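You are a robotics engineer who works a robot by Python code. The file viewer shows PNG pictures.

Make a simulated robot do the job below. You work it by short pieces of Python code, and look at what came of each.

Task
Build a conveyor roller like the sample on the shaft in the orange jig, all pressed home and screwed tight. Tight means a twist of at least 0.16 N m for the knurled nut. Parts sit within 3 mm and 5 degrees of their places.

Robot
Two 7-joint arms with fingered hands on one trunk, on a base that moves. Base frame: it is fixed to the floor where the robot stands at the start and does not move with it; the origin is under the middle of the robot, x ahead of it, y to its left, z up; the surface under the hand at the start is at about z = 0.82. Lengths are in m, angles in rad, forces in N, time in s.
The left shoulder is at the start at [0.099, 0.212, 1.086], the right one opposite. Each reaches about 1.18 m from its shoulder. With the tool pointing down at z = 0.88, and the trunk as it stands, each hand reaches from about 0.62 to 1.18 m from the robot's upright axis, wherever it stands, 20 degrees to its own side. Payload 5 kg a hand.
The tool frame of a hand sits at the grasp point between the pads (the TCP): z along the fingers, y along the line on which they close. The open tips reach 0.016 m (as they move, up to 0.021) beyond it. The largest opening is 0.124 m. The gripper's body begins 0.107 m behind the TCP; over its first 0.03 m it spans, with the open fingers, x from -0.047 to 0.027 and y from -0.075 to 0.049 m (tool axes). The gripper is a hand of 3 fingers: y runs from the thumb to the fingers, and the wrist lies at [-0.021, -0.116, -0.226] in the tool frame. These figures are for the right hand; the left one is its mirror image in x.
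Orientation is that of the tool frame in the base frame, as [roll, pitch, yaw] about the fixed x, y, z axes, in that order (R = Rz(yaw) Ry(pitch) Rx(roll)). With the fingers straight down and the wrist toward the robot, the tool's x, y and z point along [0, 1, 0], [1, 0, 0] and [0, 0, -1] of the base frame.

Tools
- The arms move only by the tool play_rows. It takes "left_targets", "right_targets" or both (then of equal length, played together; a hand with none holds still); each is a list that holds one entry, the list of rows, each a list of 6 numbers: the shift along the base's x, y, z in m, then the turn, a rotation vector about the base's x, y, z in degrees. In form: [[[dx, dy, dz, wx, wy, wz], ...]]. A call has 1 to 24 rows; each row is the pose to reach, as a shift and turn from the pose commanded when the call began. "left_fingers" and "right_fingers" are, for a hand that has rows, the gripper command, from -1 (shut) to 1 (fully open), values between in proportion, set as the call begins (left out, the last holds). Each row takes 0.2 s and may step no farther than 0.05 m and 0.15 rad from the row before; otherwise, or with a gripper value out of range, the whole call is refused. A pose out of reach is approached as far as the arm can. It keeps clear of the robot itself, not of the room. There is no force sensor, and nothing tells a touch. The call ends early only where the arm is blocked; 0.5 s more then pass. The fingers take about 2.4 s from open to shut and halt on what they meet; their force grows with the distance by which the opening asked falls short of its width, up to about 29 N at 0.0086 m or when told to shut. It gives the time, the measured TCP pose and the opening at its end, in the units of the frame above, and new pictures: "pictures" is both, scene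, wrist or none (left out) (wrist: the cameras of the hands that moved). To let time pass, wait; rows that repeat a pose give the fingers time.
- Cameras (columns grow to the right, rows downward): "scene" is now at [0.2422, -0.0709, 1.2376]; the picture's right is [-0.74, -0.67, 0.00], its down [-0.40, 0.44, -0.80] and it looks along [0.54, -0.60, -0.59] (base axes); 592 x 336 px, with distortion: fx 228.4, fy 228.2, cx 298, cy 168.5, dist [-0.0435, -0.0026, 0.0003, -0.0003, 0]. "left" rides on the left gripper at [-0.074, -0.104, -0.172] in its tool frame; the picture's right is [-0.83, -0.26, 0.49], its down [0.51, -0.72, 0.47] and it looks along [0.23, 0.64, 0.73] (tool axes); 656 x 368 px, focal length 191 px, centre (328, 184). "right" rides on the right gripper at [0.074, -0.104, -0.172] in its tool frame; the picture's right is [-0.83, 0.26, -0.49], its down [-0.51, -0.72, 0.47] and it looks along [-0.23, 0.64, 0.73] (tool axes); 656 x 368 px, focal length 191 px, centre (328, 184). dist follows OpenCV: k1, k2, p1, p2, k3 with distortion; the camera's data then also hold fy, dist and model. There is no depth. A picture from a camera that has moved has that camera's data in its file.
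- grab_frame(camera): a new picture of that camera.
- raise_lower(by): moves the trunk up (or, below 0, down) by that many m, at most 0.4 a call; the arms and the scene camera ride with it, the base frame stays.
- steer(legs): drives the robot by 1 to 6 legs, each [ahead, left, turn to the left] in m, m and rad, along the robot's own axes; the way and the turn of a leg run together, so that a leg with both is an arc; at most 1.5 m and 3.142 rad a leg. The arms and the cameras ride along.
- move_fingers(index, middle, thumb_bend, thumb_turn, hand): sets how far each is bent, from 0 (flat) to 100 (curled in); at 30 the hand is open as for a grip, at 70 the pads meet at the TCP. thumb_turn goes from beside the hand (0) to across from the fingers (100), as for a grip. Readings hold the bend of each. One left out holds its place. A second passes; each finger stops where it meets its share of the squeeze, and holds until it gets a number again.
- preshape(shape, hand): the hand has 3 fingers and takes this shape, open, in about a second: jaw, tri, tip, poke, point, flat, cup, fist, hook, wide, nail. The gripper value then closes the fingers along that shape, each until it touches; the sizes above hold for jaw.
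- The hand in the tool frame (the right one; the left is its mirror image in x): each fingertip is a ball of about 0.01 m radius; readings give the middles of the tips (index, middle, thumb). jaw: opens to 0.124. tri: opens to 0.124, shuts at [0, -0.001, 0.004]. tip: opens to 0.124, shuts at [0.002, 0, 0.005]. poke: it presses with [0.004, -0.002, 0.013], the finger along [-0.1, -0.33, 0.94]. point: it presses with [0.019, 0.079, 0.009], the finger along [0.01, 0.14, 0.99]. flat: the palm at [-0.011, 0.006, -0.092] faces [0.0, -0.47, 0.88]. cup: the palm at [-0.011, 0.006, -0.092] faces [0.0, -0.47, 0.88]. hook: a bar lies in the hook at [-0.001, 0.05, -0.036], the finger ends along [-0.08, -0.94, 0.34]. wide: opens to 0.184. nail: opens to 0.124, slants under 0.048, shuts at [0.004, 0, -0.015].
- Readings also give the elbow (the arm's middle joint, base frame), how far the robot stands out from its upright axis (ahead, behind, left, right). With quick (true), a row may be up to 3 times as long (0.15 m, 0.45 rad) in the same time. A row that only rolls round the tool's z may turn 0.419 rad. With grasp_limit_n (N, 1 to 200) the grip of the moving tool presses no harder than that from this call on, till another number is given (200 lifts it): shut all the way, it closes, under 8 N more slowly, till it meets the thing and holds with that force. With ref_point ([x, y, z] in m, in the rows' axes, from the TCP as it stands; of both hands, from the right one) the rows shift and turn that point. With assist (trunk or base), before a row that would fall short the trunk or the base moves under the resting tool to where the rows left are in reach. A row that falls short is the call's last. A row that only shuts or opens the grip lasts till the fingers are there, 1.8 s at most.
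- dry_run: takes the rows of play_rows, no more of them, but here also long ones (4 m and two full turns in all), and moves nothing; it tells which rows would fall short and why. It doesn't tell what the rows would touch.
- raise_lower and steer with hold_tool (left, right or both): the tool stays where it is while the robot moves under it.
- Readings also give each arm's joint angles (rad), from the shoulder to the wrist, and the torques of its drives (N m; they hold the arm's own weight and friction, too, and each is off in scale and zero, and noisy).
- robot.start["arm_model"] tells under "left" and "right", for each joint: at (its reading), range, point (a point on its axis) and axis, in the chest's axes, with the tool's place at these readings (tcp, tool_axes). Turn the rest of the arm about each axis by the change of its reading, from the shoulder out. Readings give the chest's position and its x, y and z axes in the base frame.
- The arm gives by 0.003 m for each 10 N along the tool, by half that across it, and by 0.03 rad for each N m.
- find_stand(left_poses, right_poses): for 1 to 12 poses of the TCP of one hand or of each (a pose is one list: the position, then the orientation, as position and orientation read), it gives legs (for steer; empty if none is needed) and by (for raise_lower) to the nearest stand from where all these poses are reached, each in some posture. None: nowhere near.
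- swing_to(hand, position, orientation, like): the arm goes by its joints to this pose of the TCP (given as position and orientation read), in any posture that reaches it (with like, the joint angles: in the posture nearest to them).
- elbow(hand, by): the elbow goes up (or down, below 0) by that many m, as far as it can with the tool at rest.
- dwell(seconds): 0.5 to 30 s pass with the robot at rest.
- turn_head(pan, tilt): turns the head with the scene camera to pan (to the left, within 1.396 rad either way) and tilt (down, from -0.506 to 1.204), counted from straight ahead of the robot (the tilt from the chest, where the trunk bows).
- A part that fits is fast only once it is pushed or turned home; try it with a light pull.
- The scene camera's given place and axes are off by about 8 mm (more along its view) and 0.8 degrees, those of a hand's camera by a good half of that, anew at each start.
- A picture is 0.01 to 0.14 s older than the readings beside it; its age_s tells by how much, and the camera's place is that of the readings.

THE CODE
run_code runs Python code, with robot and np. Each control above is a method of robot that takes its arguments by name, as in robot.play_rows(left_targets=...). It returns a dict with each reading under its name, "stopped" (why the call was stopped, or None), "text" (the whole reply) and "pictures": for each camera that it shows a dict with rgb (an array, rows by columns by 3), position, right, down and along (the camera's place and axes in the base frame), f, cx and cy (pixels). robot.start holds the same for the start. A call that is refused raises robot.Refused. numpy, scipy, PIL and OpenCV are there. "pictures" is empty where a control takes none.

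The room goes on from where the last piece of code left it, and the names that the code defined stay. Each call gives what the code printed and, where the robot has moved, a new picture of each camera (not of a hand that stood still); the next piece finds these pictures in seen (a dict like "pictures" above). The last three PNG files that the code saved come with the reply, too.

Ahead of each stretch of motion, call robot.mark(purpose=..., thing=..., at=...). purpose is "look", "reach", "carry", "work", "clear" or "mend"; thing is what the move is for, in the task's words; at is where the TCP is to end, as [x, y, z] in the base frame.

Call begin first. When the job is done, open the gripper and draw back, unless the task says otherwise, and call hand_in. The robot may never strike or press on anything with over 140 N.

Request:
begin()

```text
The code runs in /workdir/runs/start0.
time: 0.0
left_position: [0.6776, -0.0128, 1.2665]
left_orientation: [-3.141, 0.001, 1.57]
left_gripper_width: 0.1237
left_shape: jaw
left_bend: [30.0, 30.0, 30.0, 97.0]
left_fingertips: [[-0.0095, 0.071, 0.004], [0.0158, 0.0716, 0.0049], [-0.0003, -0.0718, 0.0022]]
left_joint angles: [2.505, 0.401, -1.023, 1.744, 1.302, -2.011, 1.194]
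left_joint torques: [39.02, 0.44, 13.67, -2.03, -0.74, 0.5, 0.52]
left_elbow: [0.5285, 0.3712, 1.2402]
right_position: [0.5468, -0.6327, 1.2139]
right_orientation: [-3.141, 0.0, 1.571]
right_gripper_width: 0.1235
right_shape: jaw
right_bend: [30.0, 30.0, 30.0, 97.0]
right_fingertips: [[0.009, 0.0709, 0.004], [-0.0169, 0.0715, 0.0056], [-0.0003, -0.0725, 0.0024]]
right_joint angles: [0.791, 1.597, 0.635, 1.719, 1.616, -1.714, 0.166]
right_joint torques: [20.51, 26.07, 18.78, -7.53, -0.21, 0.8, 0.68]
right_elbow: [0.121, -0.6902, 1.1243]
trunk travel left (down, up): [-0.275, 0.288]
robot x, y, heading: [0.0006, 0.0016, -0.002]
stands out: [0.773, 0.297, 0.459, 0.769]
chest position: [0.0824, -0.0, 1.0992]
chest axes: [[0.8074, 0.0, -0.59], [0.0, 1.0, 0.0], [0.59, 0.0, 0.8074]]
head pan, tilt: [-0.834, 0.637]
at 0 s; pictures: scene, right, left
```

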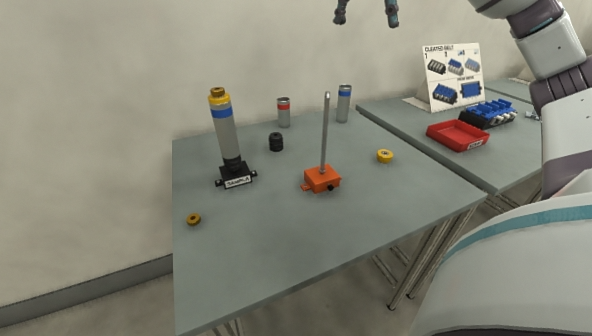

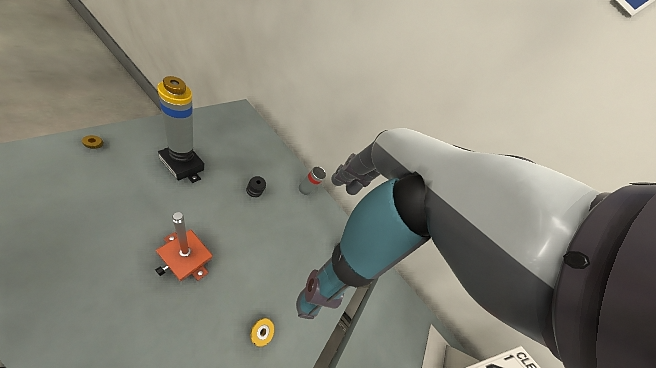

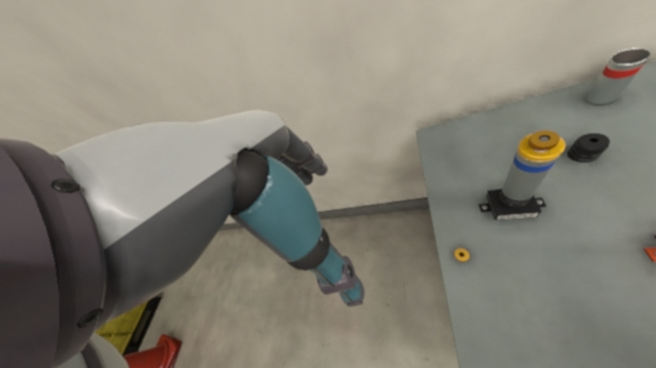

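```python
import numpy as np, cv2
from PIL import Image
st=robot.start
print(st.keys())
for k,p in st['pictures'].items():
    print(k,{a:(b if a!='rgb' else b.shape) for a,b in p.items()})
print(st['arm_model'])
def up(rgb,box,s,name):
    x0,y0,x1,y1=box
    Image.fromarray(rgb[y0:y1,x0:x1]).resize(((x1-x0)*s,(y1-y0)*s),Image.BICUBIC).save(name)
P=st['pictures']
up(P['scene']['rgb'],(170,70,410,240),6,'a.png')
up(P['right']['rgb'],(60,60,360,360),4,'b.png')
up(P['left']['rgb'],(420,30,656,290),5,'c.png')
```

```text
dict_keys(['stopped', 'text', 'time', 'left_position', 'left_orientation', 'left_gripper_width', 'left_shape', 'left_bend', 'left_fingertips', 'left_joint angles', 'left_joint torques', 'left_elbow', 'right_position', 'right_orientation', 'right_gripper_width', 'right_shape', 'right_bend', 'right_fingertips', 'right_joint angles', 'right_joint torques', 'right_elbow', 'trunk travel left (down, up)', 'robot x, y, heading', 'stands out', 'chest position', 'chest axes', 'head pan, tilt', 'pictures', 'arm_model'])
scene {'position': array([ 0.2422, -0.0709,  1.2376]), 'right': array([-0.7403, -0.6723,  0.    ]), 'down': array([-0.3995,  0.4398, -0.8044]), 'along': array([ 0.5408, -0.5954, -0.5941]), 'f': 228.4, 'cx': 298.0, 'cy': 168.5, 'fy': 228.2, 'dist': array([-0.0435, -0.0026,  0.0003, -0.0003,  0.    ]), 'model': 'radial', 'age_s': 0.088, 'rgb': (336, 592, 3)}
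right {'position': array([ 0.445 , -0.5568,  1.3853]), 'right': array([ 0.2616, -0.8315,  0.4901]), 'down': array([-0.7226, -0.5054, -0.4717]), 'along': array([ 0.64  , -0.2308, -0.733 ]), 'f': 191.4, 'cx': 328.0, 'cy': 184.0, 'age_s': 0.101, 'rgb': (368, 656, 3)}
left {'position': array([ 0.5738, -0.0865,  1.437 ]), 'right': array([-0.2634, -0.8297, -0.4922]), 'down': array([-0.721 ,  0.5083, -0.4709]), 'along': array([ 0.6409,  0.2309, -0.7321]), 'f': 191.4, 'cx': 328.0, 'cy': 184.0, 'age_s': 0.098, 'rgb': (368, 656, 3)}
{'left': {'at': [2.50455, 0.40195, -1.02346, 1.74289, 1.30202, -2.0101, 1.19293], 'range': [[-1.15192, 2.96706], [-0.40143, 2.56563], [-2.56563, 2.56563], [0.03491, 2.51327], [-2.86234, 2.86234], [-2.00713, 2.00713], [-3.00197, 3.00197]], 'point': [[0.02, 0.1279, 0.0], [0.02, 0.2117, 0.0], [0.0986, 0.2679, 0.1062], [0.274, 0.3706, 0.3747], [0.2482, 0.2608, 0.467], [0.155, 0.0081, 0.5999], [0.2077, 0.0081, 0.584]], 'axis': [[0.0, -1.0, 0.0], [-0.8038, 0.0, 0.5948], [-0.5474, -0.3912, -0.7398], [0.8075, -0.479, -0.3443], [0.3102, 0.8412, -0.4428], [-0.2693, -0.3689, -0.8896], [-0.9571, 0.0, 0.2898]], 'slides': [False, False, False, False, False, False, False], 'tcp': [0.3816, -0.0132, 0.4862], 'tool_axes': [[0.0, 1.0, 0.0], [0.8074, 0.0, 0.59], [0.59, 0.0, -0.8074]]}, 'right': {'at': [0.79046, 1.5975, 0.63565, 1.71863, 1.6167, -1.71461, 0.16563], 'range': [[-1.15192, 2.96706], [-0.40143, 2.56563], [-2.56563, 2.56563], [0.03491, 2.51327], [-2.86234, 2.86234], [-2.00713, 2.00713], [-3.00197, 3.00197]], 'point': [[0.02, -0.128, 0.0], [0.02, -0.2117, 0.0], [0.0173, -0.3552, 0.0027], [0.0161, -0.6894, 0.0445], [0.0367, -0.7018, 0.1883], [0.0805, -0.6528, 0.4814], [0.1331, -0.6528, 0.4654]], 'axis': [[0.0, -1.0, 0.0], [-0.7036, 0.0, -0.7106], [-0.019, -0.9996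, 0.0188], [-0.9893, 0.0215, 0.144], [0.1456, 0.163, 0.9758], [0.0478, -0.9863, 0.1577], [0.9571, 0.0001, -0.2897]], 'slides': [False, False, False, False, False, False, False], 'tcp': [0.307, -0.6314, 0.3676], 'tool_axes': [[-0.0001, 1.0, 0.0001], [0.8074, 0.0, 0.59], [0.59, 0.0001, -0.8074]]}}
at 0 s; pictures: a.png, b.png, c.png
```

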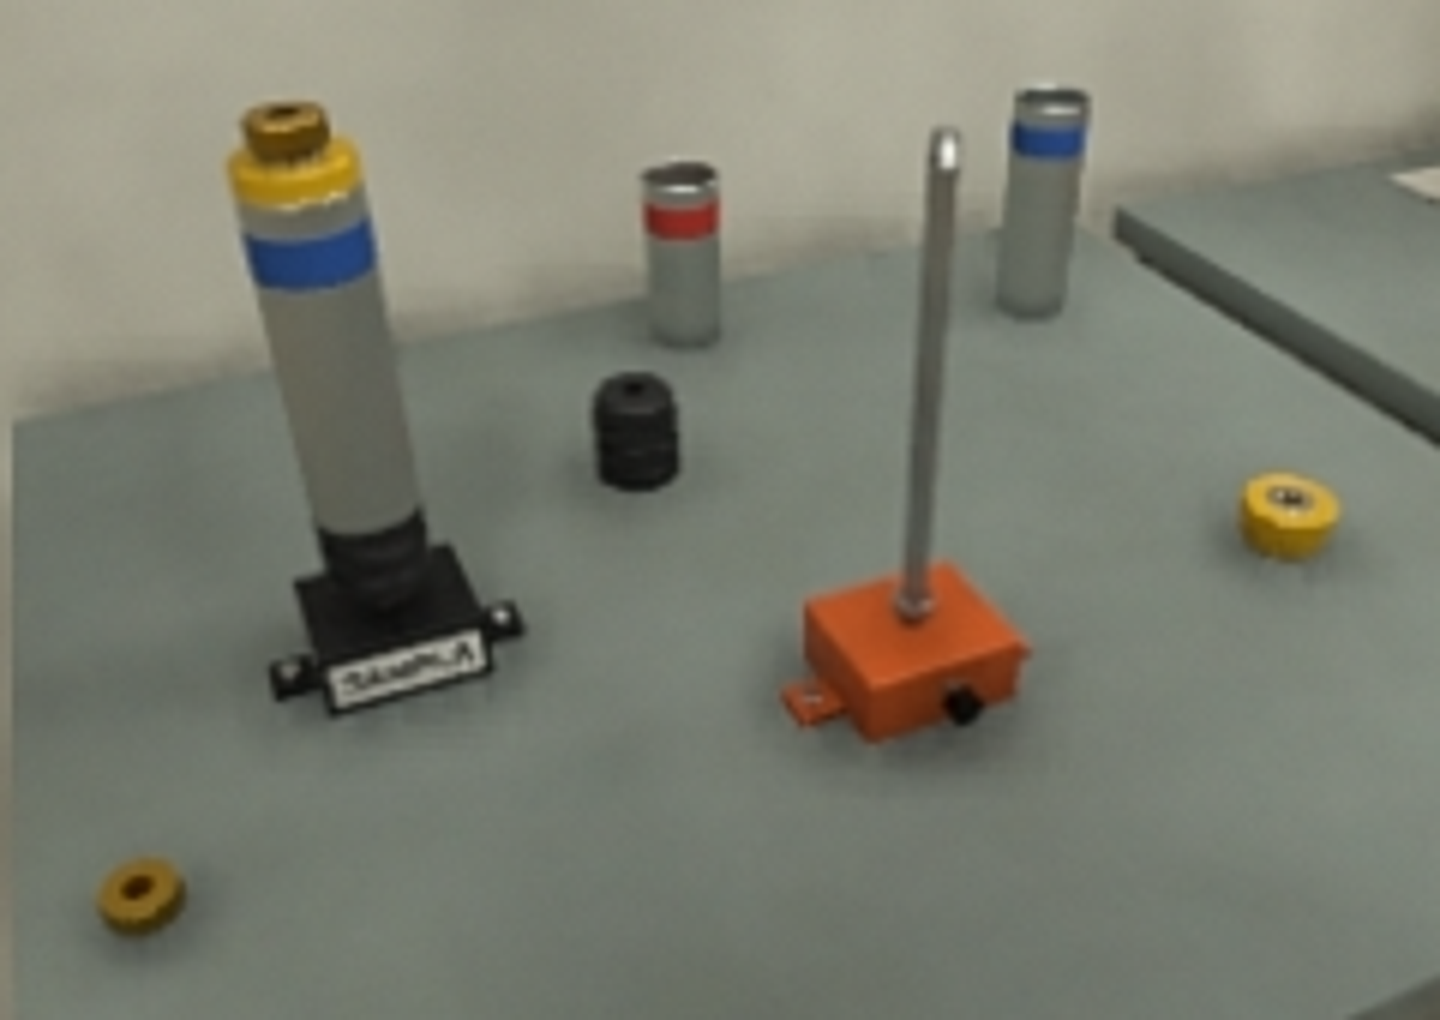

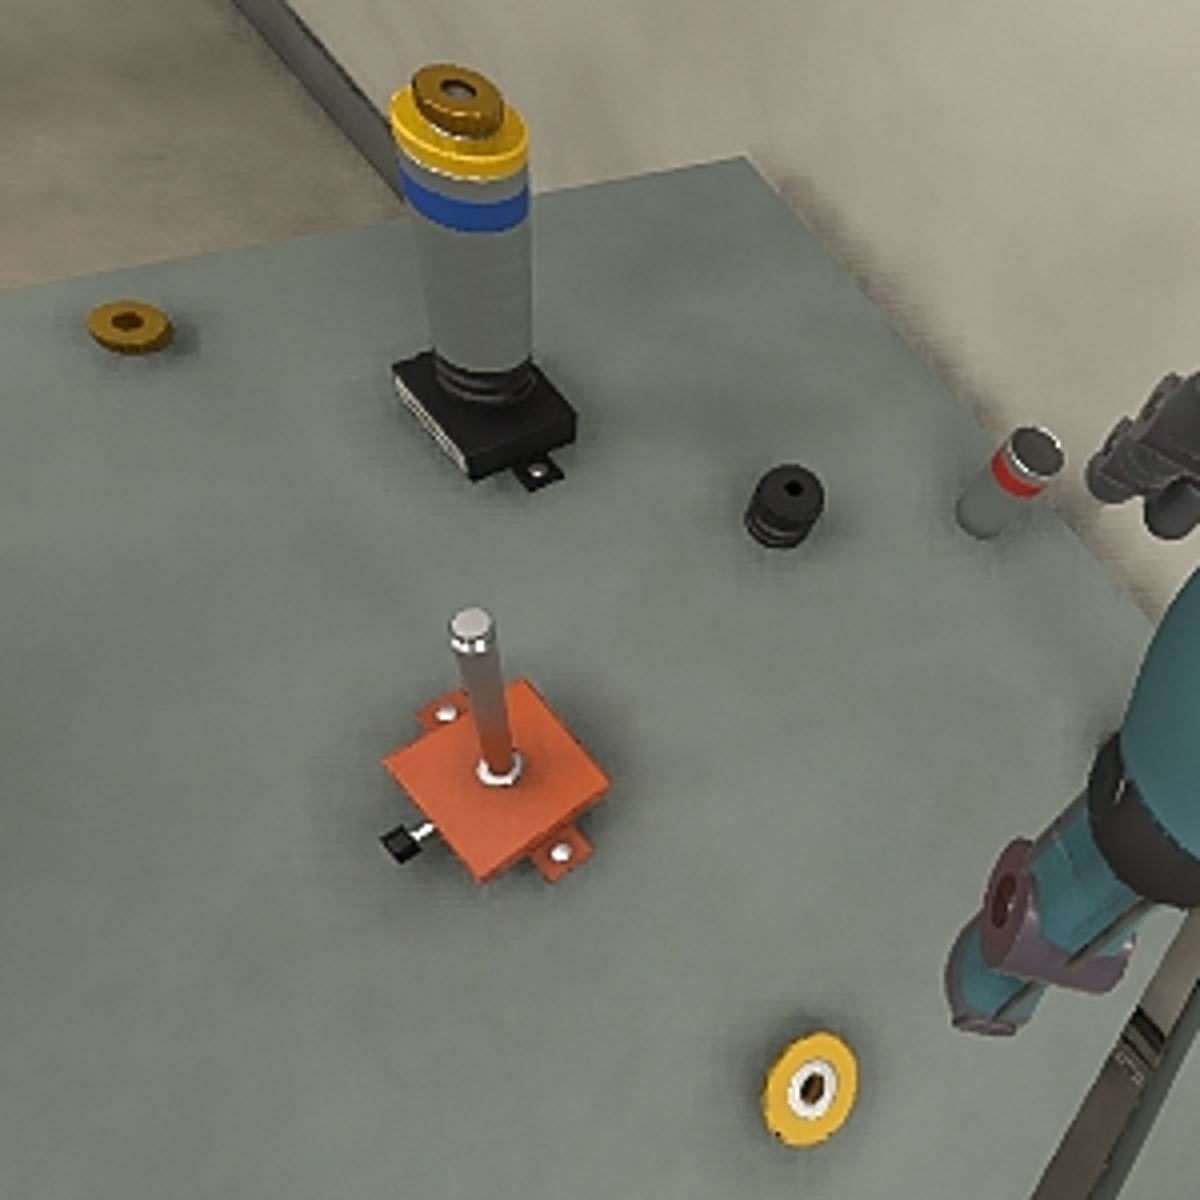

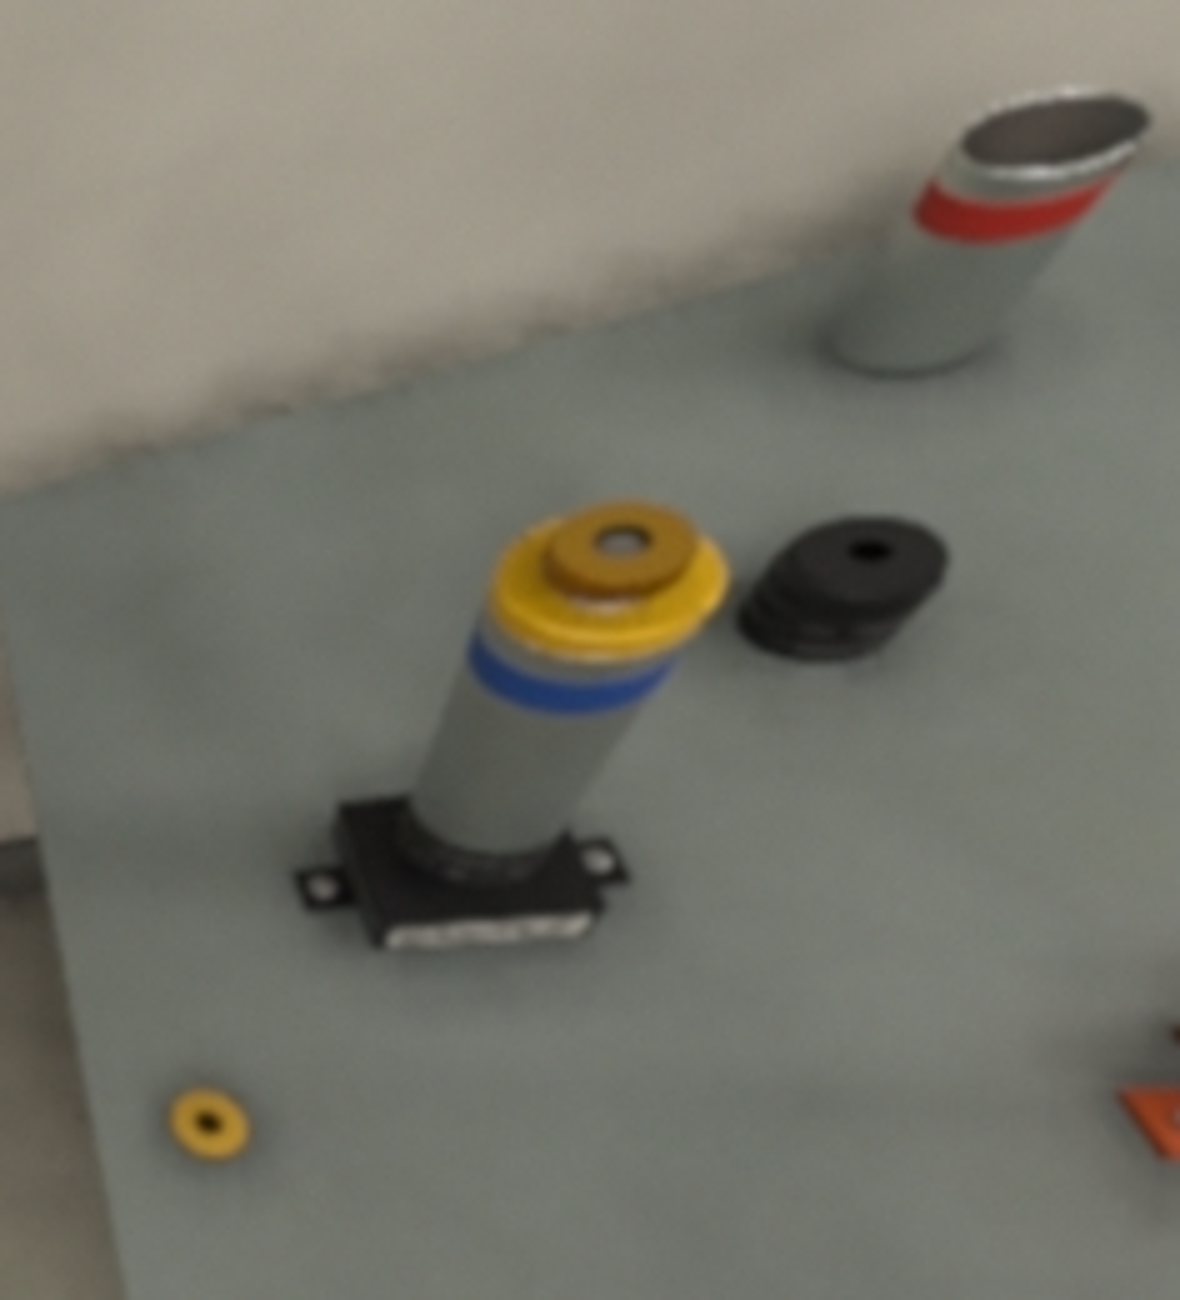

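```python
from scipy.spatial.transform import Rotation as Rot
from scipy.optimize import least_squares
np.set_printoptions(precision=4,suppress=True,linewidth=150)
def Kof(c): return np.array([[c['f'],0,c['cx']],[0,c.get('fy',c['f']),c['cy']],[0,0,1.]])
def Rof(c): return np.array([c['right'],c['down'],c['along']],float)
def ray(c,u,v):
    d=c.get('dist',None)
    if d is not None:
        n=cv2.undistortPoints(np.array([[[u,v]]],float),Kof(c),np.array(d,float))[0,0]
    else: n=[(u-c['cx'])/c['f'],(v-c['cy'])/c['f']]
    r=Rof(c).T@np.array([n[0],n[1],1.]); return r/np.linalg.norm(r)
def proj(c,X):
    X=np.atleast_2d(np.array(X,float)); q=(X-np.array(c['position']))@Rof(c).T
    x=q[:,0]/q[:,2]; y=q[:,1]/q[:,2]
    d=c.get('dist',None)
    if d is not None:
        r2=x*x+y*y; k=1+d[0]*r2+d[1]*r2**2+d[4]*r2**3
        x,y=x*k+2*d[2]*x*y+d[3]*(r2+2*x*x), y*k+d[2]*(r2+2*y*y)+2*d[3]*x*y
    return np.stack([c['cx']+c['f']*x,c['cy']+c.get('fy',c['f'])*y],1)
def onz(c,u,v,z):
    r=ray(c,u,v); p=np.array(c['position']); return p+r*(z-p[2])/r[2]
def tri(obs):
    A=np.zeros((3,3)); b=np.zeros(3)
    for c,u,v in obs:
        r=ray(c,u,v); M=np.eye(3)-np.outer(r,r); A+=M; b+=M@np.array(c['position'])
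    X=np.linalg.solve(A,b)
    return X,[np.round(proj(c,X)[0]-[u,v],1).tolist() for c,u,v in obs]
S,Rr,L=P['scene'],P['right'],P['left']
s=lambda x,y:(S,170+(x+.5)/6-.5,70+(y+.5)/6-.5)
r=lambda x,y:(Rr,60+(x+.5)/4-.5,60+(y+.5)/4-.5)
l=lambda x,y:(L,420+(x+.5)/5-.5,30+(y+.5)/5-.5)
pts={'nut top':[s(138,886),r(127,320),l(209,1122)],
'sample top':[s(286,112),r(458,90),l(623,541)],
'black top':[s(635,388),r(793,488),l(869,550)],
'red top':[s(680,176),r(1036,452),l(1055,132)],
'shaft top':[s(945,133),r(471,624)],
'shaft collar':[s(915,603),r(499,768)],
'cap top':[s(1291,498),r(812,1088)],
'samp screw L':[s(291,672),l(323,887)],
'samp screw R':[s(504,615),r(538,470),l(598,860)],
'jig screw L':[s(812,697),r(446,713)],
'table corner':[s(14,424),r(745,156),l(-10,497)],
}
for k,o in pts.items(): print(k,*tri(o))
for z in (0.82,):
    print('blue base',onz(*s(1030,305),z)); print('red base',onz(*s(684,335),z))
```

```text
nut top [ 0.6585 -0.1625  0.8462] [[-3.2, -1.1], [3.8, 1.3], [1.8, 2.8]]
sample top [ 0.7196 -0.3252  1.09  ] [[-2.1, -3.1], [3.9, 2.3], [0.1, 4.9]]
black top [ 0.753  -0.5173  0.8855] [[-1.1, -1.3], [2.0, 0.0], [0.2, 4.0]]
red top [ 0.8557 -0.6587  0.9441] [[-0.6, -1.4], [1.8, -0.3], [-1.9, 5.5]]
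shaft top [ 0.5237 -0.4713  1.0826] [[-0.5, -0.2], [-0.1, 0.8]]
shaft collar [ 0.5202 -0.4708  0.8759] [[-0.2, -0.1], [-0.0, 0.3]]
cap top [ 0.4434 -0.697   0.8571] [[0.4, 0.0], [0.1, -0.7]]
samp screw L [ 0.7495 -0.2873  0.82  ] [[-0.4, 0.2], [0.5, -0.2]]
samp screw R [ 0.6955 -0.3716  0.8396] [[-1.7, -1.2], [2.3, 0.5], [1.0, 3.1]]
jig screw L [ 0.5397 -0.4245  0.8398] [[-0.4, -0.1], [-0.1, 0.4]]
table corner [ 1.0877 -0.2991  0.8337] [[-1.6, -2.3], [2.0, 0.7], [0.0, 3.4]]
blue base [ 0.7195 -0.8749  0.82  ]
red base [ 0.8688 -0.6719  0.82  ]
at 0 s; pictures: none, as the robot has not moved
```

```python
def montage(items,name,H=None):
    ims=[]
    for rgb,box,s in items:
        x0,y0,x1,y1=box
        ims.append(Image.fromarray(rgb[y0:y1,x0:x1]).resize(((x1-x0)*s,(y1-y0)*s),Image.BICUBIC))
    W=sum(i.width for i in ims); H=max(i.height for i in ims)
    M=Image.new('RGB',(W,H)); x=0
    for i in ims: M.paste(i,(x,0)); x+=i.width
    M.save(name)
def gam(rgb,g=0.5): return (255*(rgb/255.)**g).astype(np.uint8)
fr=[robot.grab_frame(camera='scene')['pictures']['scene']['rgb'].astype(float) for i in range(6)]
print(np.std(fr,axis=0).mean())
Savg=np.mean(fr,0).astype(np.uint8)
fr=[robot.grab_frame(camera='right')['pictures']['right']['rgb'].astype(float) for i in range(6)]
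print(np.std(fr,axis=0).mean())
Ravg=np.mean(fr,0).astype(np.uint8)
fr=[robot.grab_frame(camera='left')['pictures']['left']['rgb'].astype(float) for i in range(6)]
print(np.std(fr,axis=0).mean())
Lavg=np.mean(fr,0).astype(np.uint8)
montage([(gam(Savg),(262,126,290,158),16),(gam(Ravg),(240,170,272,202),16),(gam(Lavg),(562,126,616,168),12)],'a.png')
montage([(gam(Savg),(212,145,260,195),14),(gam(Ravg),(152,135,210,188),14)],'b.png')
montage([(Savg,(370,142,400,170),16),(Ravg,(245,312,280,352),14),(Savg,(202,82,238,122),14)],'c.png')
```

```text
0.6998682181228135
2.955756113916165
4.121490922440082
at 0 s; pictures: a.png, b.png, c.png
```

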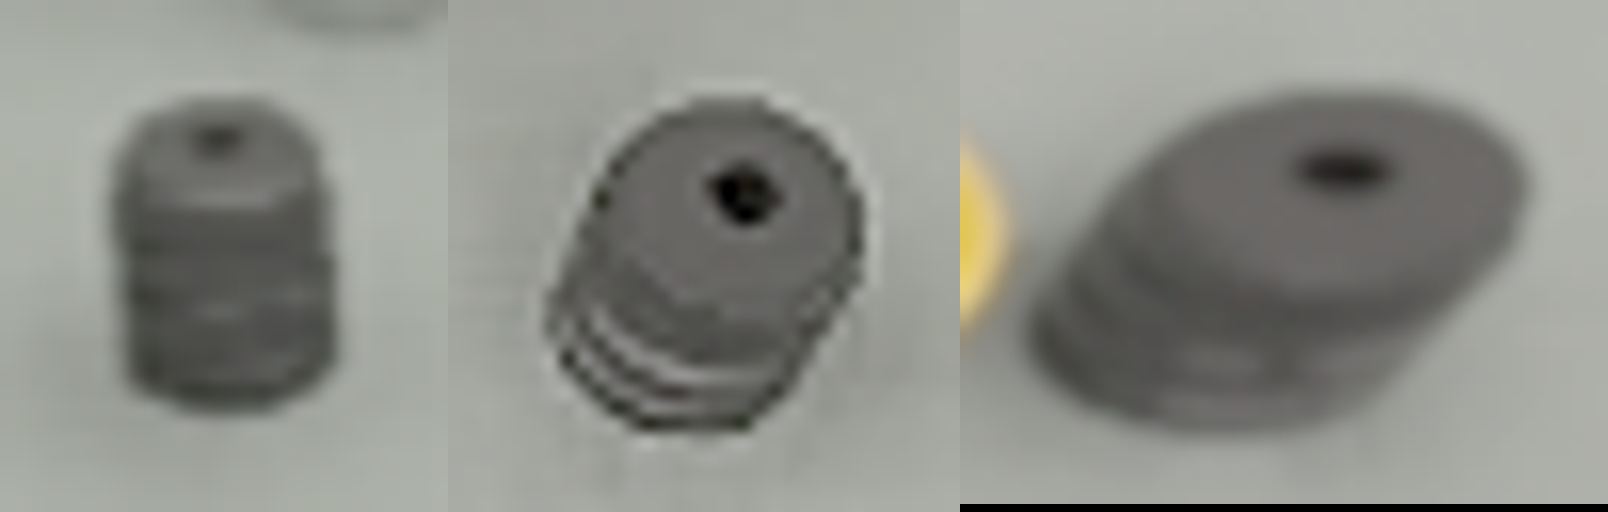

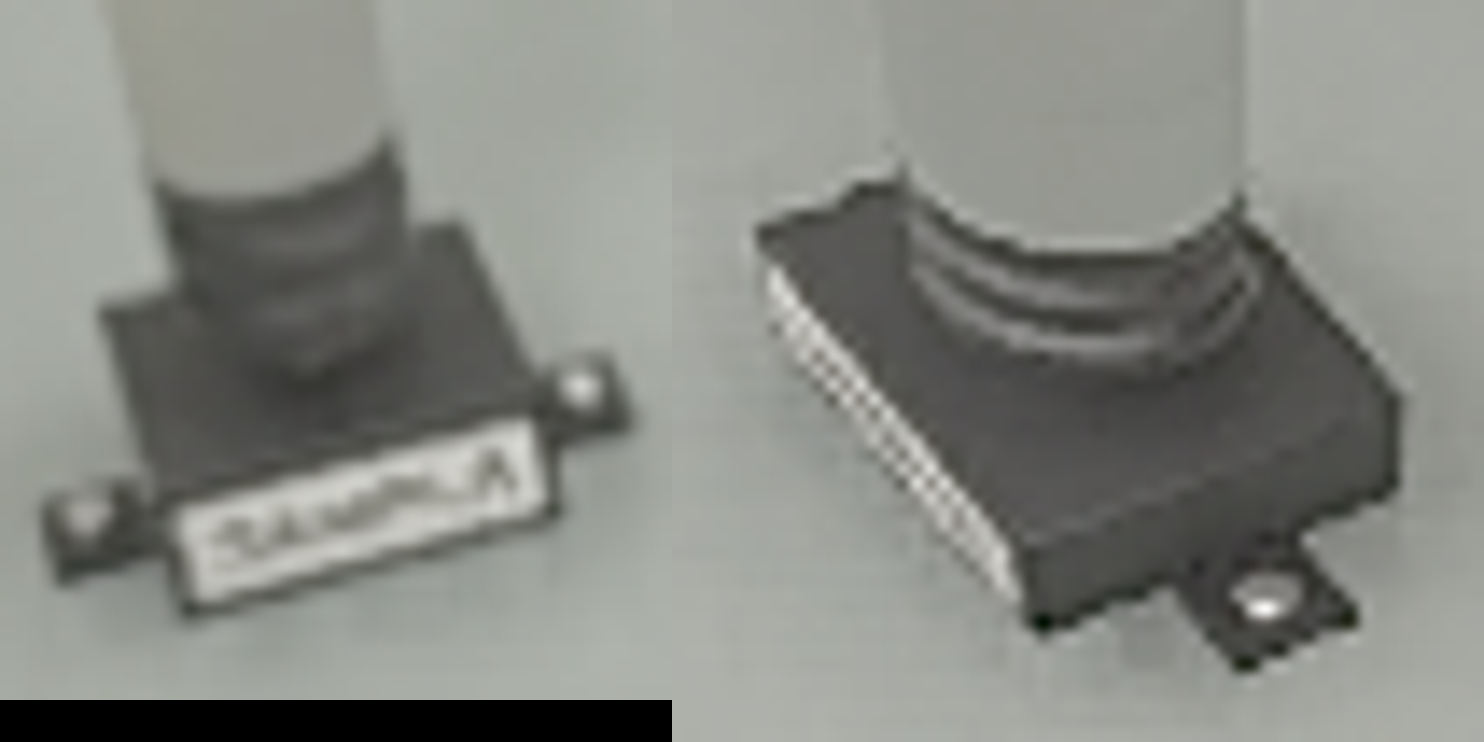

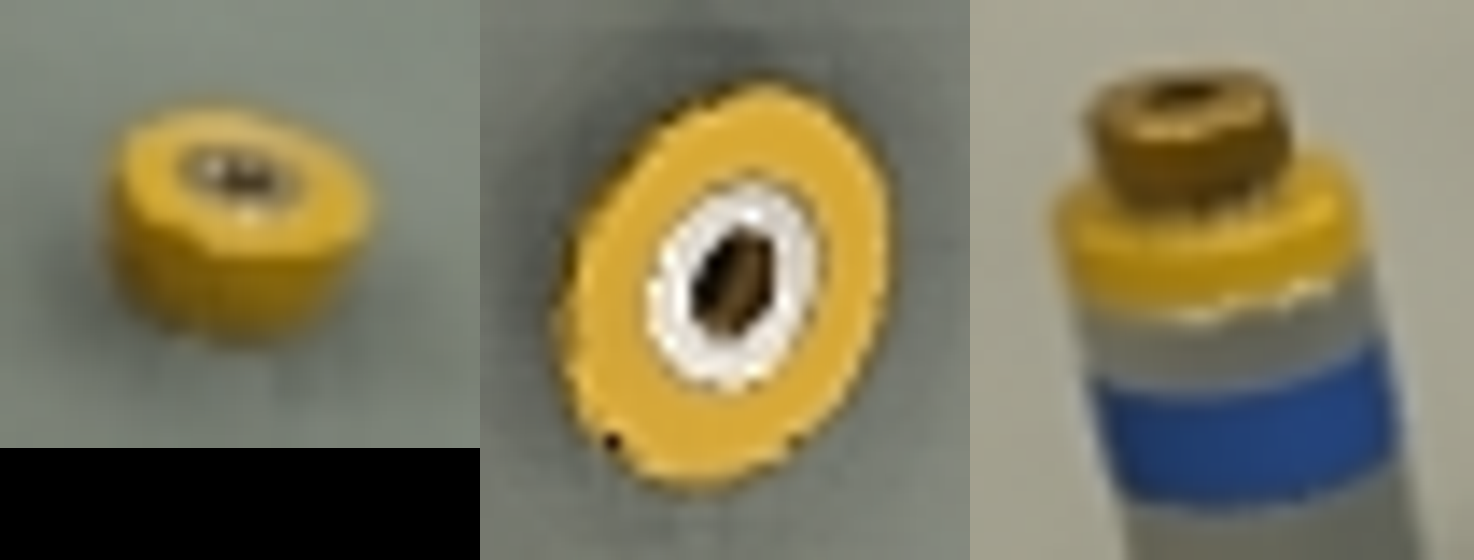

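```python
montage([(Savg,(296,158,346,200),14),(Ravg,(150,205,218,285),11)],'a.png')
def marks(c,rgb,X,box,s,col=(255,0,0),rad=None):
    x0,y0,x1,y1=box
    im=np.array(Image.fromarray(rgb[y0:y1,x0:x1]).resize(((x1-x0)*s,(y1-y0)*s),Image.BICUBIC))
    X=np.atleast_2d(X)
    for p,Xi in zip(proj(c,X),X):
        q=(int(round((p[0]-x0+.5)*s-.5)),int(round((p[1]-y0+.5)*s-.5)))
        cv2.circle(im,q,2,col,-1)
        if rad:
            dz=(Xi-c['position'])@c['along']; cv2.circle(im,q,int(rad*c['f']/dz*s),col,1)
    return im
def Rtool(o): return Rot.from_euler('xyz',o).as_matrix()
tips=np.array(st['right_position'])+np.array(st['right_fingertips'])@Rtool(st['right_orientation']).T
i1=marks(S,gam(Savg),tips,(320,0,410,40),10,rad=.01)
i2=marks(Rr,gam(Ravg),tips,(280,140,400,330),5,rad=.01)
def hcat(ims,name):
    H=max(i.shape[0] for i in ims)
    Image.fromarray(np.hstack([np.pad(i,((0,H-i.shape[0]),(0,0),(0,0))) for i in ims])).save(name)
hcat([i1,i2],'b.png')
montage([(Savg,(268,80,360,132),14)],'c.png')
```

```text
at 0 s; pictures: a.png, b.png, c.png
```

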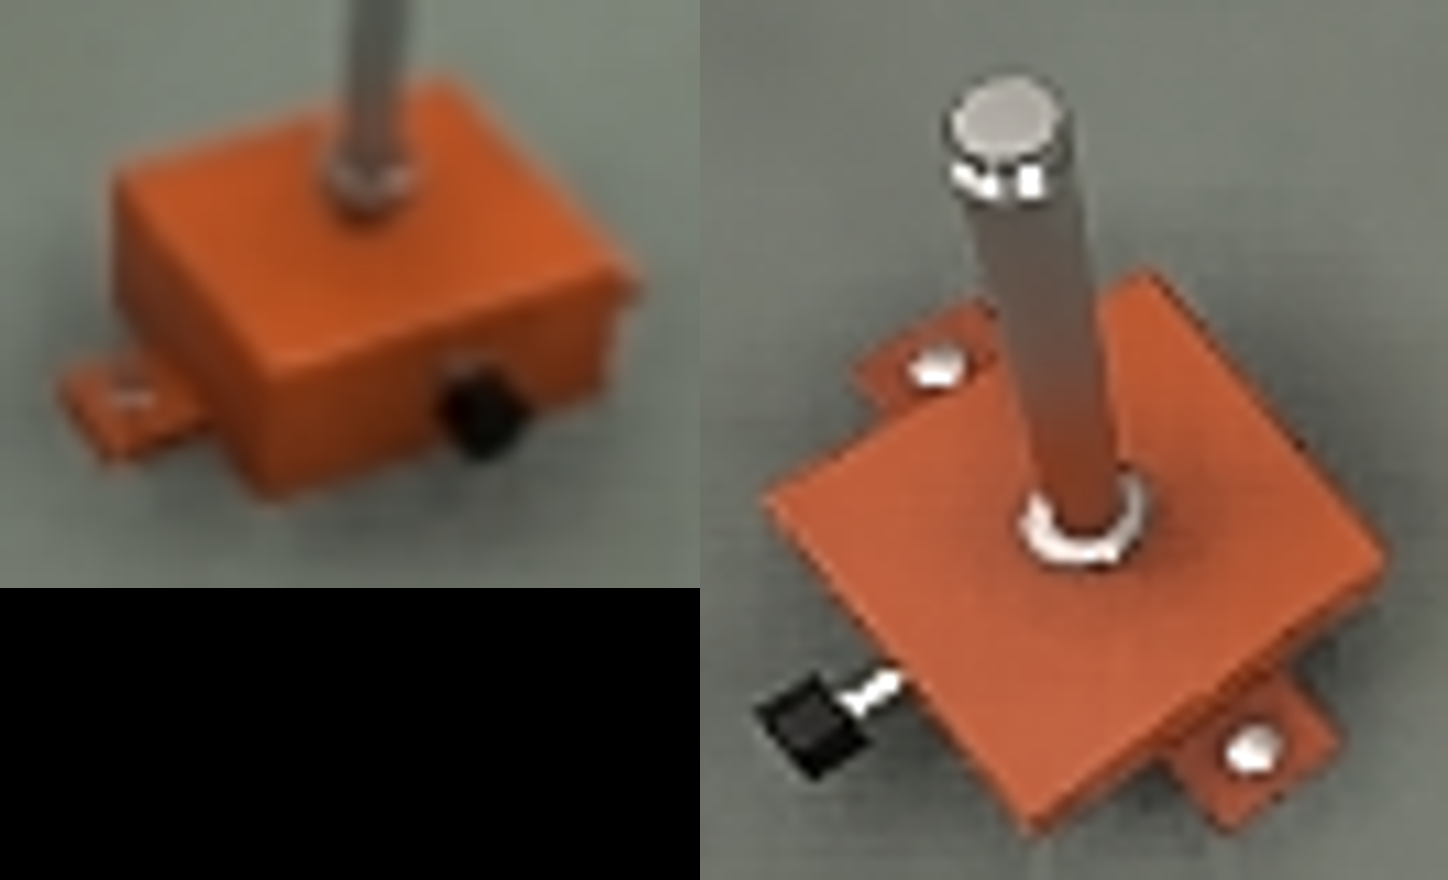

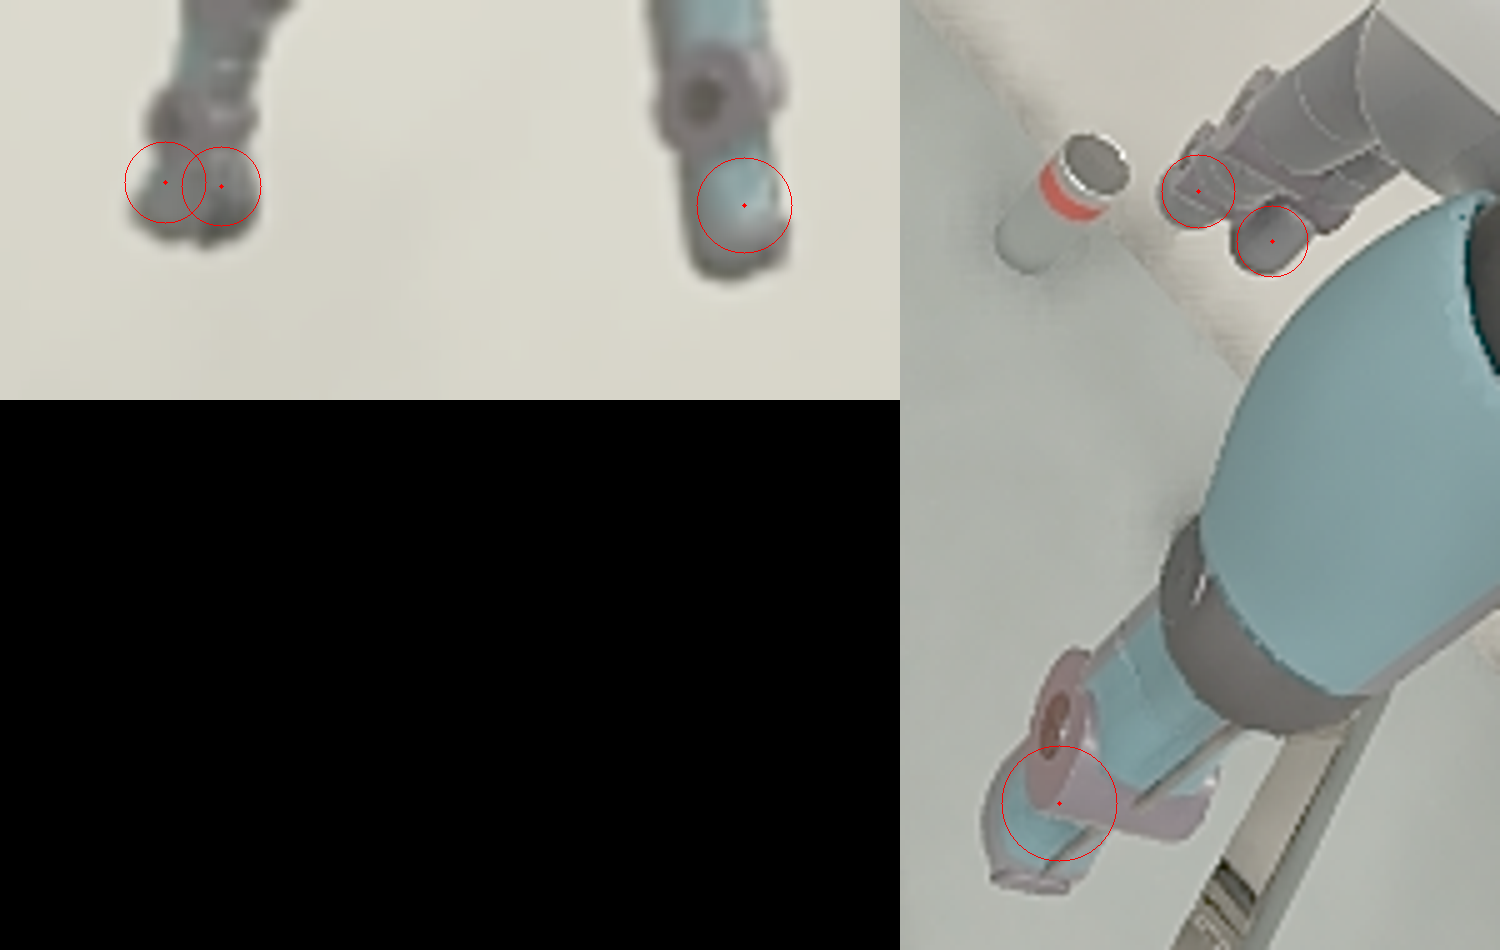

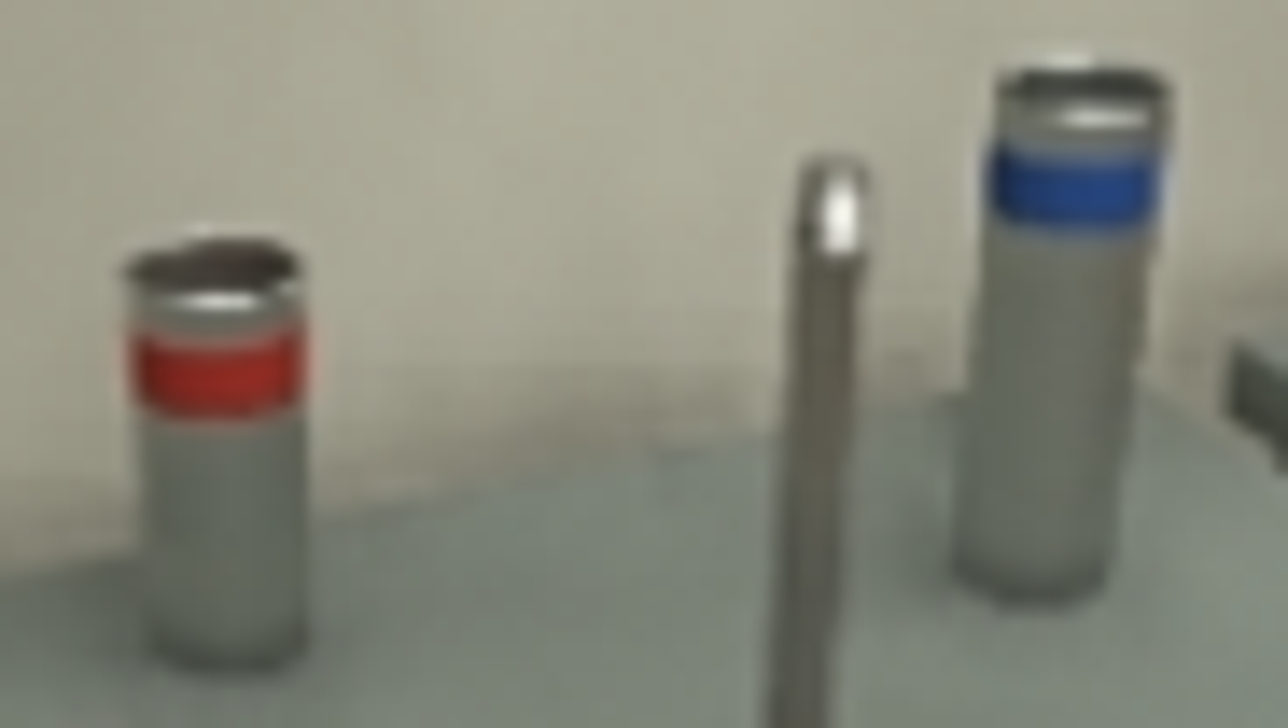

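```python
def corr(c,e):
    # e: 3 transl (cam axes, m), 3 rot (cam axes, rad)
    R=Rof(c); u,_,vt=np.linalg.svd(R); R=u@vt
    d=dict(c); d['position']=np.array(c['position'])+R.T@e[:3]
    R2=(R.T@Rot.from_rotvec(e[3:]).as_matrix()).T
    d['right'],d['down'],d['along']=R2
    return d
views={'S0':('scene',dict(S,rgb=Savg)),'R0':('right',dict(Rr,rgb=Ravg)),'L0':('left',dict(L,rgb=Lavg))}
OBS=[]  # view, point, u, v, sigma
def add(view,org,s,d,off=0,sig=0.5):
    for k,(x,y) in d.items():
        OBS.append((view,k,org[0]+(x-off+.5)/s-.5,org[1]+(y+.5)/s-.5,sig))
add('S0',(170,70),6,{'nut':(138,886),'samp':(286,112),'corner':(14,424)})
add('R0',(60,60),4,{'nut':(127,320),'samp':(458,90),'corner':(745,156),'red':(1036,452)})
add('L0',(420,30),5,{'nut':(209,1122),'samp':(623,541),'red':(1055,132),'ssL':(323,887),'ssR':(598,860),'sBL':(338,806),'corner':(-12,497)},sig=.7)
add('S0',(262,126),16,{'black':(217,140)}); add('R0',(240,170),16,{'black':(744,193)},448); add('L0',(562,126),12,{'black':(1342,171)},960)
add('S0',(212,145),14,{'ssL':(90,512),'ssR':(580,387),'sBL':(100,308),'sBR':(463,216),'sFRb':(560,518)})
add('R0',(152,135),14,{'ssR':(1267,596),'sBR':(1403,400),'sFRb':(1040,632)},672)
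add('S0',(370,142),16,{'cap':(241,178)}); add('R0',(245,312),14,{'cap':(733,283)},480)
add('S0',(296,158),14,{'jBL':(113,176),'jBR':(448,76),'jFL':(272,368),'jFR':(622,262),'jsL':(128,392),'collar':(370,172)})
add('R0',(150,205),11,{'jBL':(762,500),'jBR':(1148,267),'jFL':(1032,822),'jFR':(1390,556),'jsL':(938,366),'jsR':(1253,748),'shaft':(1006,117),'collar':(1085,512)},700)
add('S0',(268,80),14,{'red':(213,268),'shaft':(836,166),'blue':(1083,88)})
print([o for o in OBS if o[1].startswith('j')][:2])
```

```text
[('S0', 'jBL', 303.60714285714283, 170.10714285714286, 0.5), ('S0', 'jBR', 327.5357142857143, 162.96428571428572, 0.5)]
at 0 s; pictures: none, as the robot has not moved
```

```python
OBS=[o for o in OBS if not(o[0]=='R0' and o[1] in('jBL','jBR','jFL','jFR'))]
add('R0',(150,205),11,{'jFL':(762,500),'jBL':(1148,267),'jFR':(1032,822),'jBR':(1390,556)},700)
CAMS=['scene','right','left']
SIG={'scene':np.array([.006,.006,.010,.010,.010,.010]),'right':np.array([.003,.003,.005,.006,.006,.006]),'left':np.array([.003,.003,.005,.006,.006,.006])}
FIX=[]  # view, X, u, v, sigma
EXTRA=[]
def BA(verbose=True,poseerr=(0.0004,0.0012)):
    global E,PT,VE
    names=sorted({o[1] for o in OBS if sum(1 for q in OBS if q[1]==o[1])>=2})
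    ob=[o for o in OBS if o[1] in names]
    vs=list(views)
    X0=[tri([(views[o[0]][1],o[2],o[3]) for o in ob if o[1]==n])[0] for n in names]
    nv=len(vs)
    def unpack(x):
        E={c:x[6*i:6*i+6] for i,c in enumerate(CAMS)}
        VE={v:x[18+6*i:24+6*i] for i,v in enumerate(vs)}
        PT={n:x[18+6*nv+3*i:21+6*nv+3*i] for i,n in enumerate(names)}
        return E,VE,PT
    ps=np.array([poseerr[0]]*3+[poseerr[1]]*3)
    def res(x):
        E,VE,PT=unpack(x)
        C={v:corr(views[v][1],E[views[v][0]]+VE[v]) for v in vs}
        r=[(proj(C[o[0]],PT[o[1]])[0]-o[2:4])/o[4] for o in ob]
        r+=[(proj(C[o[0]],o[1])[0]-o[2:4])/o[4] for o in FIX]
        r+=[E[c]/SIG[c] for c in CAMS]+[VE[v]/ps for v in vs]
        for f in EXTRA: r.append(np.atleast_1d(f(PT)))
        return np.concatenate(r)
    x0=np.concatenate([np.zeros(18+6*nv)]+X0)
    sol=least_squares(res,x0,x_scale=0.01,loss='soft_l1',f_scale=2)
    E,VE,PT=unpack(sol.x)
    sd=np.sqrt(np.diag(np.linalg.inv(sol.jac.T@sol.jac))); Es,_,PS=unpack(sd)
    if verbose:
        for c in CAMS: print(c,E[c],'+-',Es[c])
        for n in names: print(n,PT[n],PS[n])
        r=res(sol.x)
        for i,o in enumerate(ob):
            if np.abs(r[2*i:2*i+2]).max()>2: print('big',o[:2],r[2*i:2*i+2]*o[4])
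        for i,o in enumerate(FIX): print('fix',o[0],r[2*len(ob)+2*i:2*len(ob)+2*i+2]*o[4])
        print('cost',sol.cost,len(ob))
def cam(v): return corr(views[v][1],E[views[v][0]]+VE.get(v,0))
EXTRA=[lambda P:(P['shaft'][:2]-P['collar'][:2])/0.0005,
 lambda P:np.array([P['jBL'][2]-P['jFR'][2],P['jBR'][2]-P['jFL'][2],P['jBL'][2]-P['jBR'][2]])/0.0007,
 lambda P:np.array([P['ssL'][2]-P['ssR'][2],P['jsL'][2]-P['ssR'][2],P['corner'][2]-P['sFRb'][2]])/0.0007]
# fingertips of the right hand
def px(org,s,x,y): return (org[0]+(x+.5)/s-.5,org[1]+(y+.5)/s-.5)
FIX=[('S0',tips[2],*px((320,0),10,735,228),1.2),('S0',tips[1],*px((320,0),10,218,206),1.2),('S0',tips[0],*px((320,0),10,170,203),1.2),
     ('R0',tips[0],*px((280,140),5,1193-900,194),1.0),('R0',tips[1],*px((280,140),5,1268-900,239),1.0)]
BA()
```

```text
scene [-0.0037 -0.0014 -0.0131 -0.0041 -0.0012  0.0056] +- [0.0031 0.0034 0.0038 0.0049 0.0043 0.0039]
right [-0.0006  0.0001  0.0032  0.0011  0.0089 -0.0014] +- [0.0014 0.0012 0.0025 0.0034 0.0043 0.0038]
left [ 0.0013  0.0032  0.0048 -0.0066 -0.0023  0.0031] +- [0.0028 0.0025 0.0031 0.0047 0.0046 0.004 ]
black [ 0.7581 -0.5173  0.8789] [0.003  0.0021 0.0039]
cap [ 0.4461 -0.7031  0.8501] [0.0021 0.0026 0.0041]
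collar [ 0.527  -0.4744  0.8694] [0.0018 0.0017 0.0035]
corner [ 1.0979 -0.2959  0.8254] [0.006  0.0033 0.0043]
jBL [ 0.5735 -0.452   0.8578] [0.0021 0.002  0.0034]
jBR [ 0.5427 -0.5245  0.858 ] [0.002  0.002  0.0034]
jFL [ 0.5106 -0.4257  0.8581] [0.0021 0.0021 0.0034]
jFR [ 0.4802 -0.4976  0.8577] [0.002  0.002  0.0034]
jsL [ 0.5468 -0.4272  0.8318] [0.0021 0.0022 0.0038]
nut [ 0.6638 -0.1585  0.8384] [0.0029 0.0031 0.0041]
red [ 0.8599 -0.6594  0.9398] [0.0039 0.0029 0.004 ]
sBL [ 0.7668 -0.2992  0.8588] [0.0039 0.003  0.0047]
sBR [ 0.7376 -0.3709  0.8589] [0.003  0.0024 0.004 ]
sFRb [ 0.6771 -0.3438  0.8254] [0.0027 0.0024 0.0042]
samp [ 0.7225 -0.3228  1.0882] [0.0023 0.0021 0.0022]
shaft [ 0.5271 -0.4745  1.0847] [0.0017 0.0016 0.0021]
ssL [ 0.7423 -0.2752  0.832 ] [0.0034 0.0028 0.0038]
ssR [ 0.7008 -0.3699  0.832 ] [0.0027 0.0023 0.0038]
fix S0 [-0.0757  0.2226]
fix S0 [0.3588 0.2594]
fix S0 [-0.2773  0.2918]
fix R0 [-0.209  -0.5426]
fix R0 [-0.1307  0.5713]
cost 9.674896328173315 42
at 0 s; pictures: none, as the robot has not moved
```

```python
def circ(cx,cy,z,r,n=72):
    a=np.linspace(0,2*np.pi,n); return np.stack([cx+r*np.cos(a),cy+r*np.sin(a),np.full(n,z)],1)
def over(c,curves,box,s,g=0.7,rgb=None):
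    rgb=c['rgb'] if rgb is None else rgb
    x0,y0,x1,y1=[int(b) for b in box]
    x0=max(x0,0);y0=max(y0,0);x1=min(x1,rgb.shape[1]);y1=min(y1,rgb.shape[0])
    im=np.array(Image.fromarray(gam(rgb,g)[y0:y1,x0:x1]).resize(((x1-x0)*s,(y1-y0)*s),Image.BICUBIC))
    cols=[(255,0,0),(0,255,0),(0,255,255),(255,0,255),(255,255,255),(0,0,255)]
    for i,X in enumerate(curves):
        p=(proj(c,X)-[x0,y0]+.5)*s-.5
        if len(p)==1: cv2.circle(im,tuple(np.round(p[0]).astype(int).tolist()),2,cols[i%6],-1)
        else: cv2.polylines(im,[np.round(p*16).astype(np.int32)],False,cols[i%6],1,cv2.LINE_AA,4)
    return im
def boxof(c,curves,m=5):
    p=proj(c,np.vstack(curves)); return (p[:,0].min()-m,p[:,1].min()-m,p[:,0].max()+m+1,p[:,1].max()+m+1)
def show(cs,curves,name,H=900,m=5,g=.7):
    ims=[]
    for c in cs:
        c=cam(c) if isinstance(c,str) else c
        b=boxof(c,curves,m); s=int(max(1,min(16,H/(b[3]-b[1]),1700/len(cs)/(b[2]-b[0]))))
        ims.append(over(c,curves,b,s,g))
    hcat(ims,name)
x,y=PT['samp'][:2]
show(['S0','R0','L0'],[circ(x,y,1.088,.018),circ(x,y,1.075,.018),circ(x,y,1.070,.026),circ(x,y,1.058,.025),circ(x,y,.908,.025),circ(x,y,.87,.025)],'a.png')
x,y=PT['black'][:2]
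show(['S0','R0','L0'],[circ(x,y,.879,.022),circ(x,y,.879,.0065),circ(x,y,.861,.025),circ(x,y,.825,.025)],'b.png')
b=onz(cam('S0'),*px((268,80),14,1032,575),.825); print(b)
rr=ray(cam('S0'),*px((268,80),14,1083,88)); p=cam('S0')['position']; t=np.linalg.norm((b-p)[:2])/np.linalg.norm(rr[:2]); print(p+t*rr)
x,y=PT['cap'][:2]
show(['S0','R0'],[circ(x,y,.850,.026),circ(x,y,.850,.0065),circ(x,y,.840,.026),circ(x,y,.825,.022)],'c.png')
```

```text
[ 0.7122 -0.8602  0.825 ]
[ 0.713  -0.8597  0.9737]
at 0 s; pictures: a.png, b.png, c.png
```

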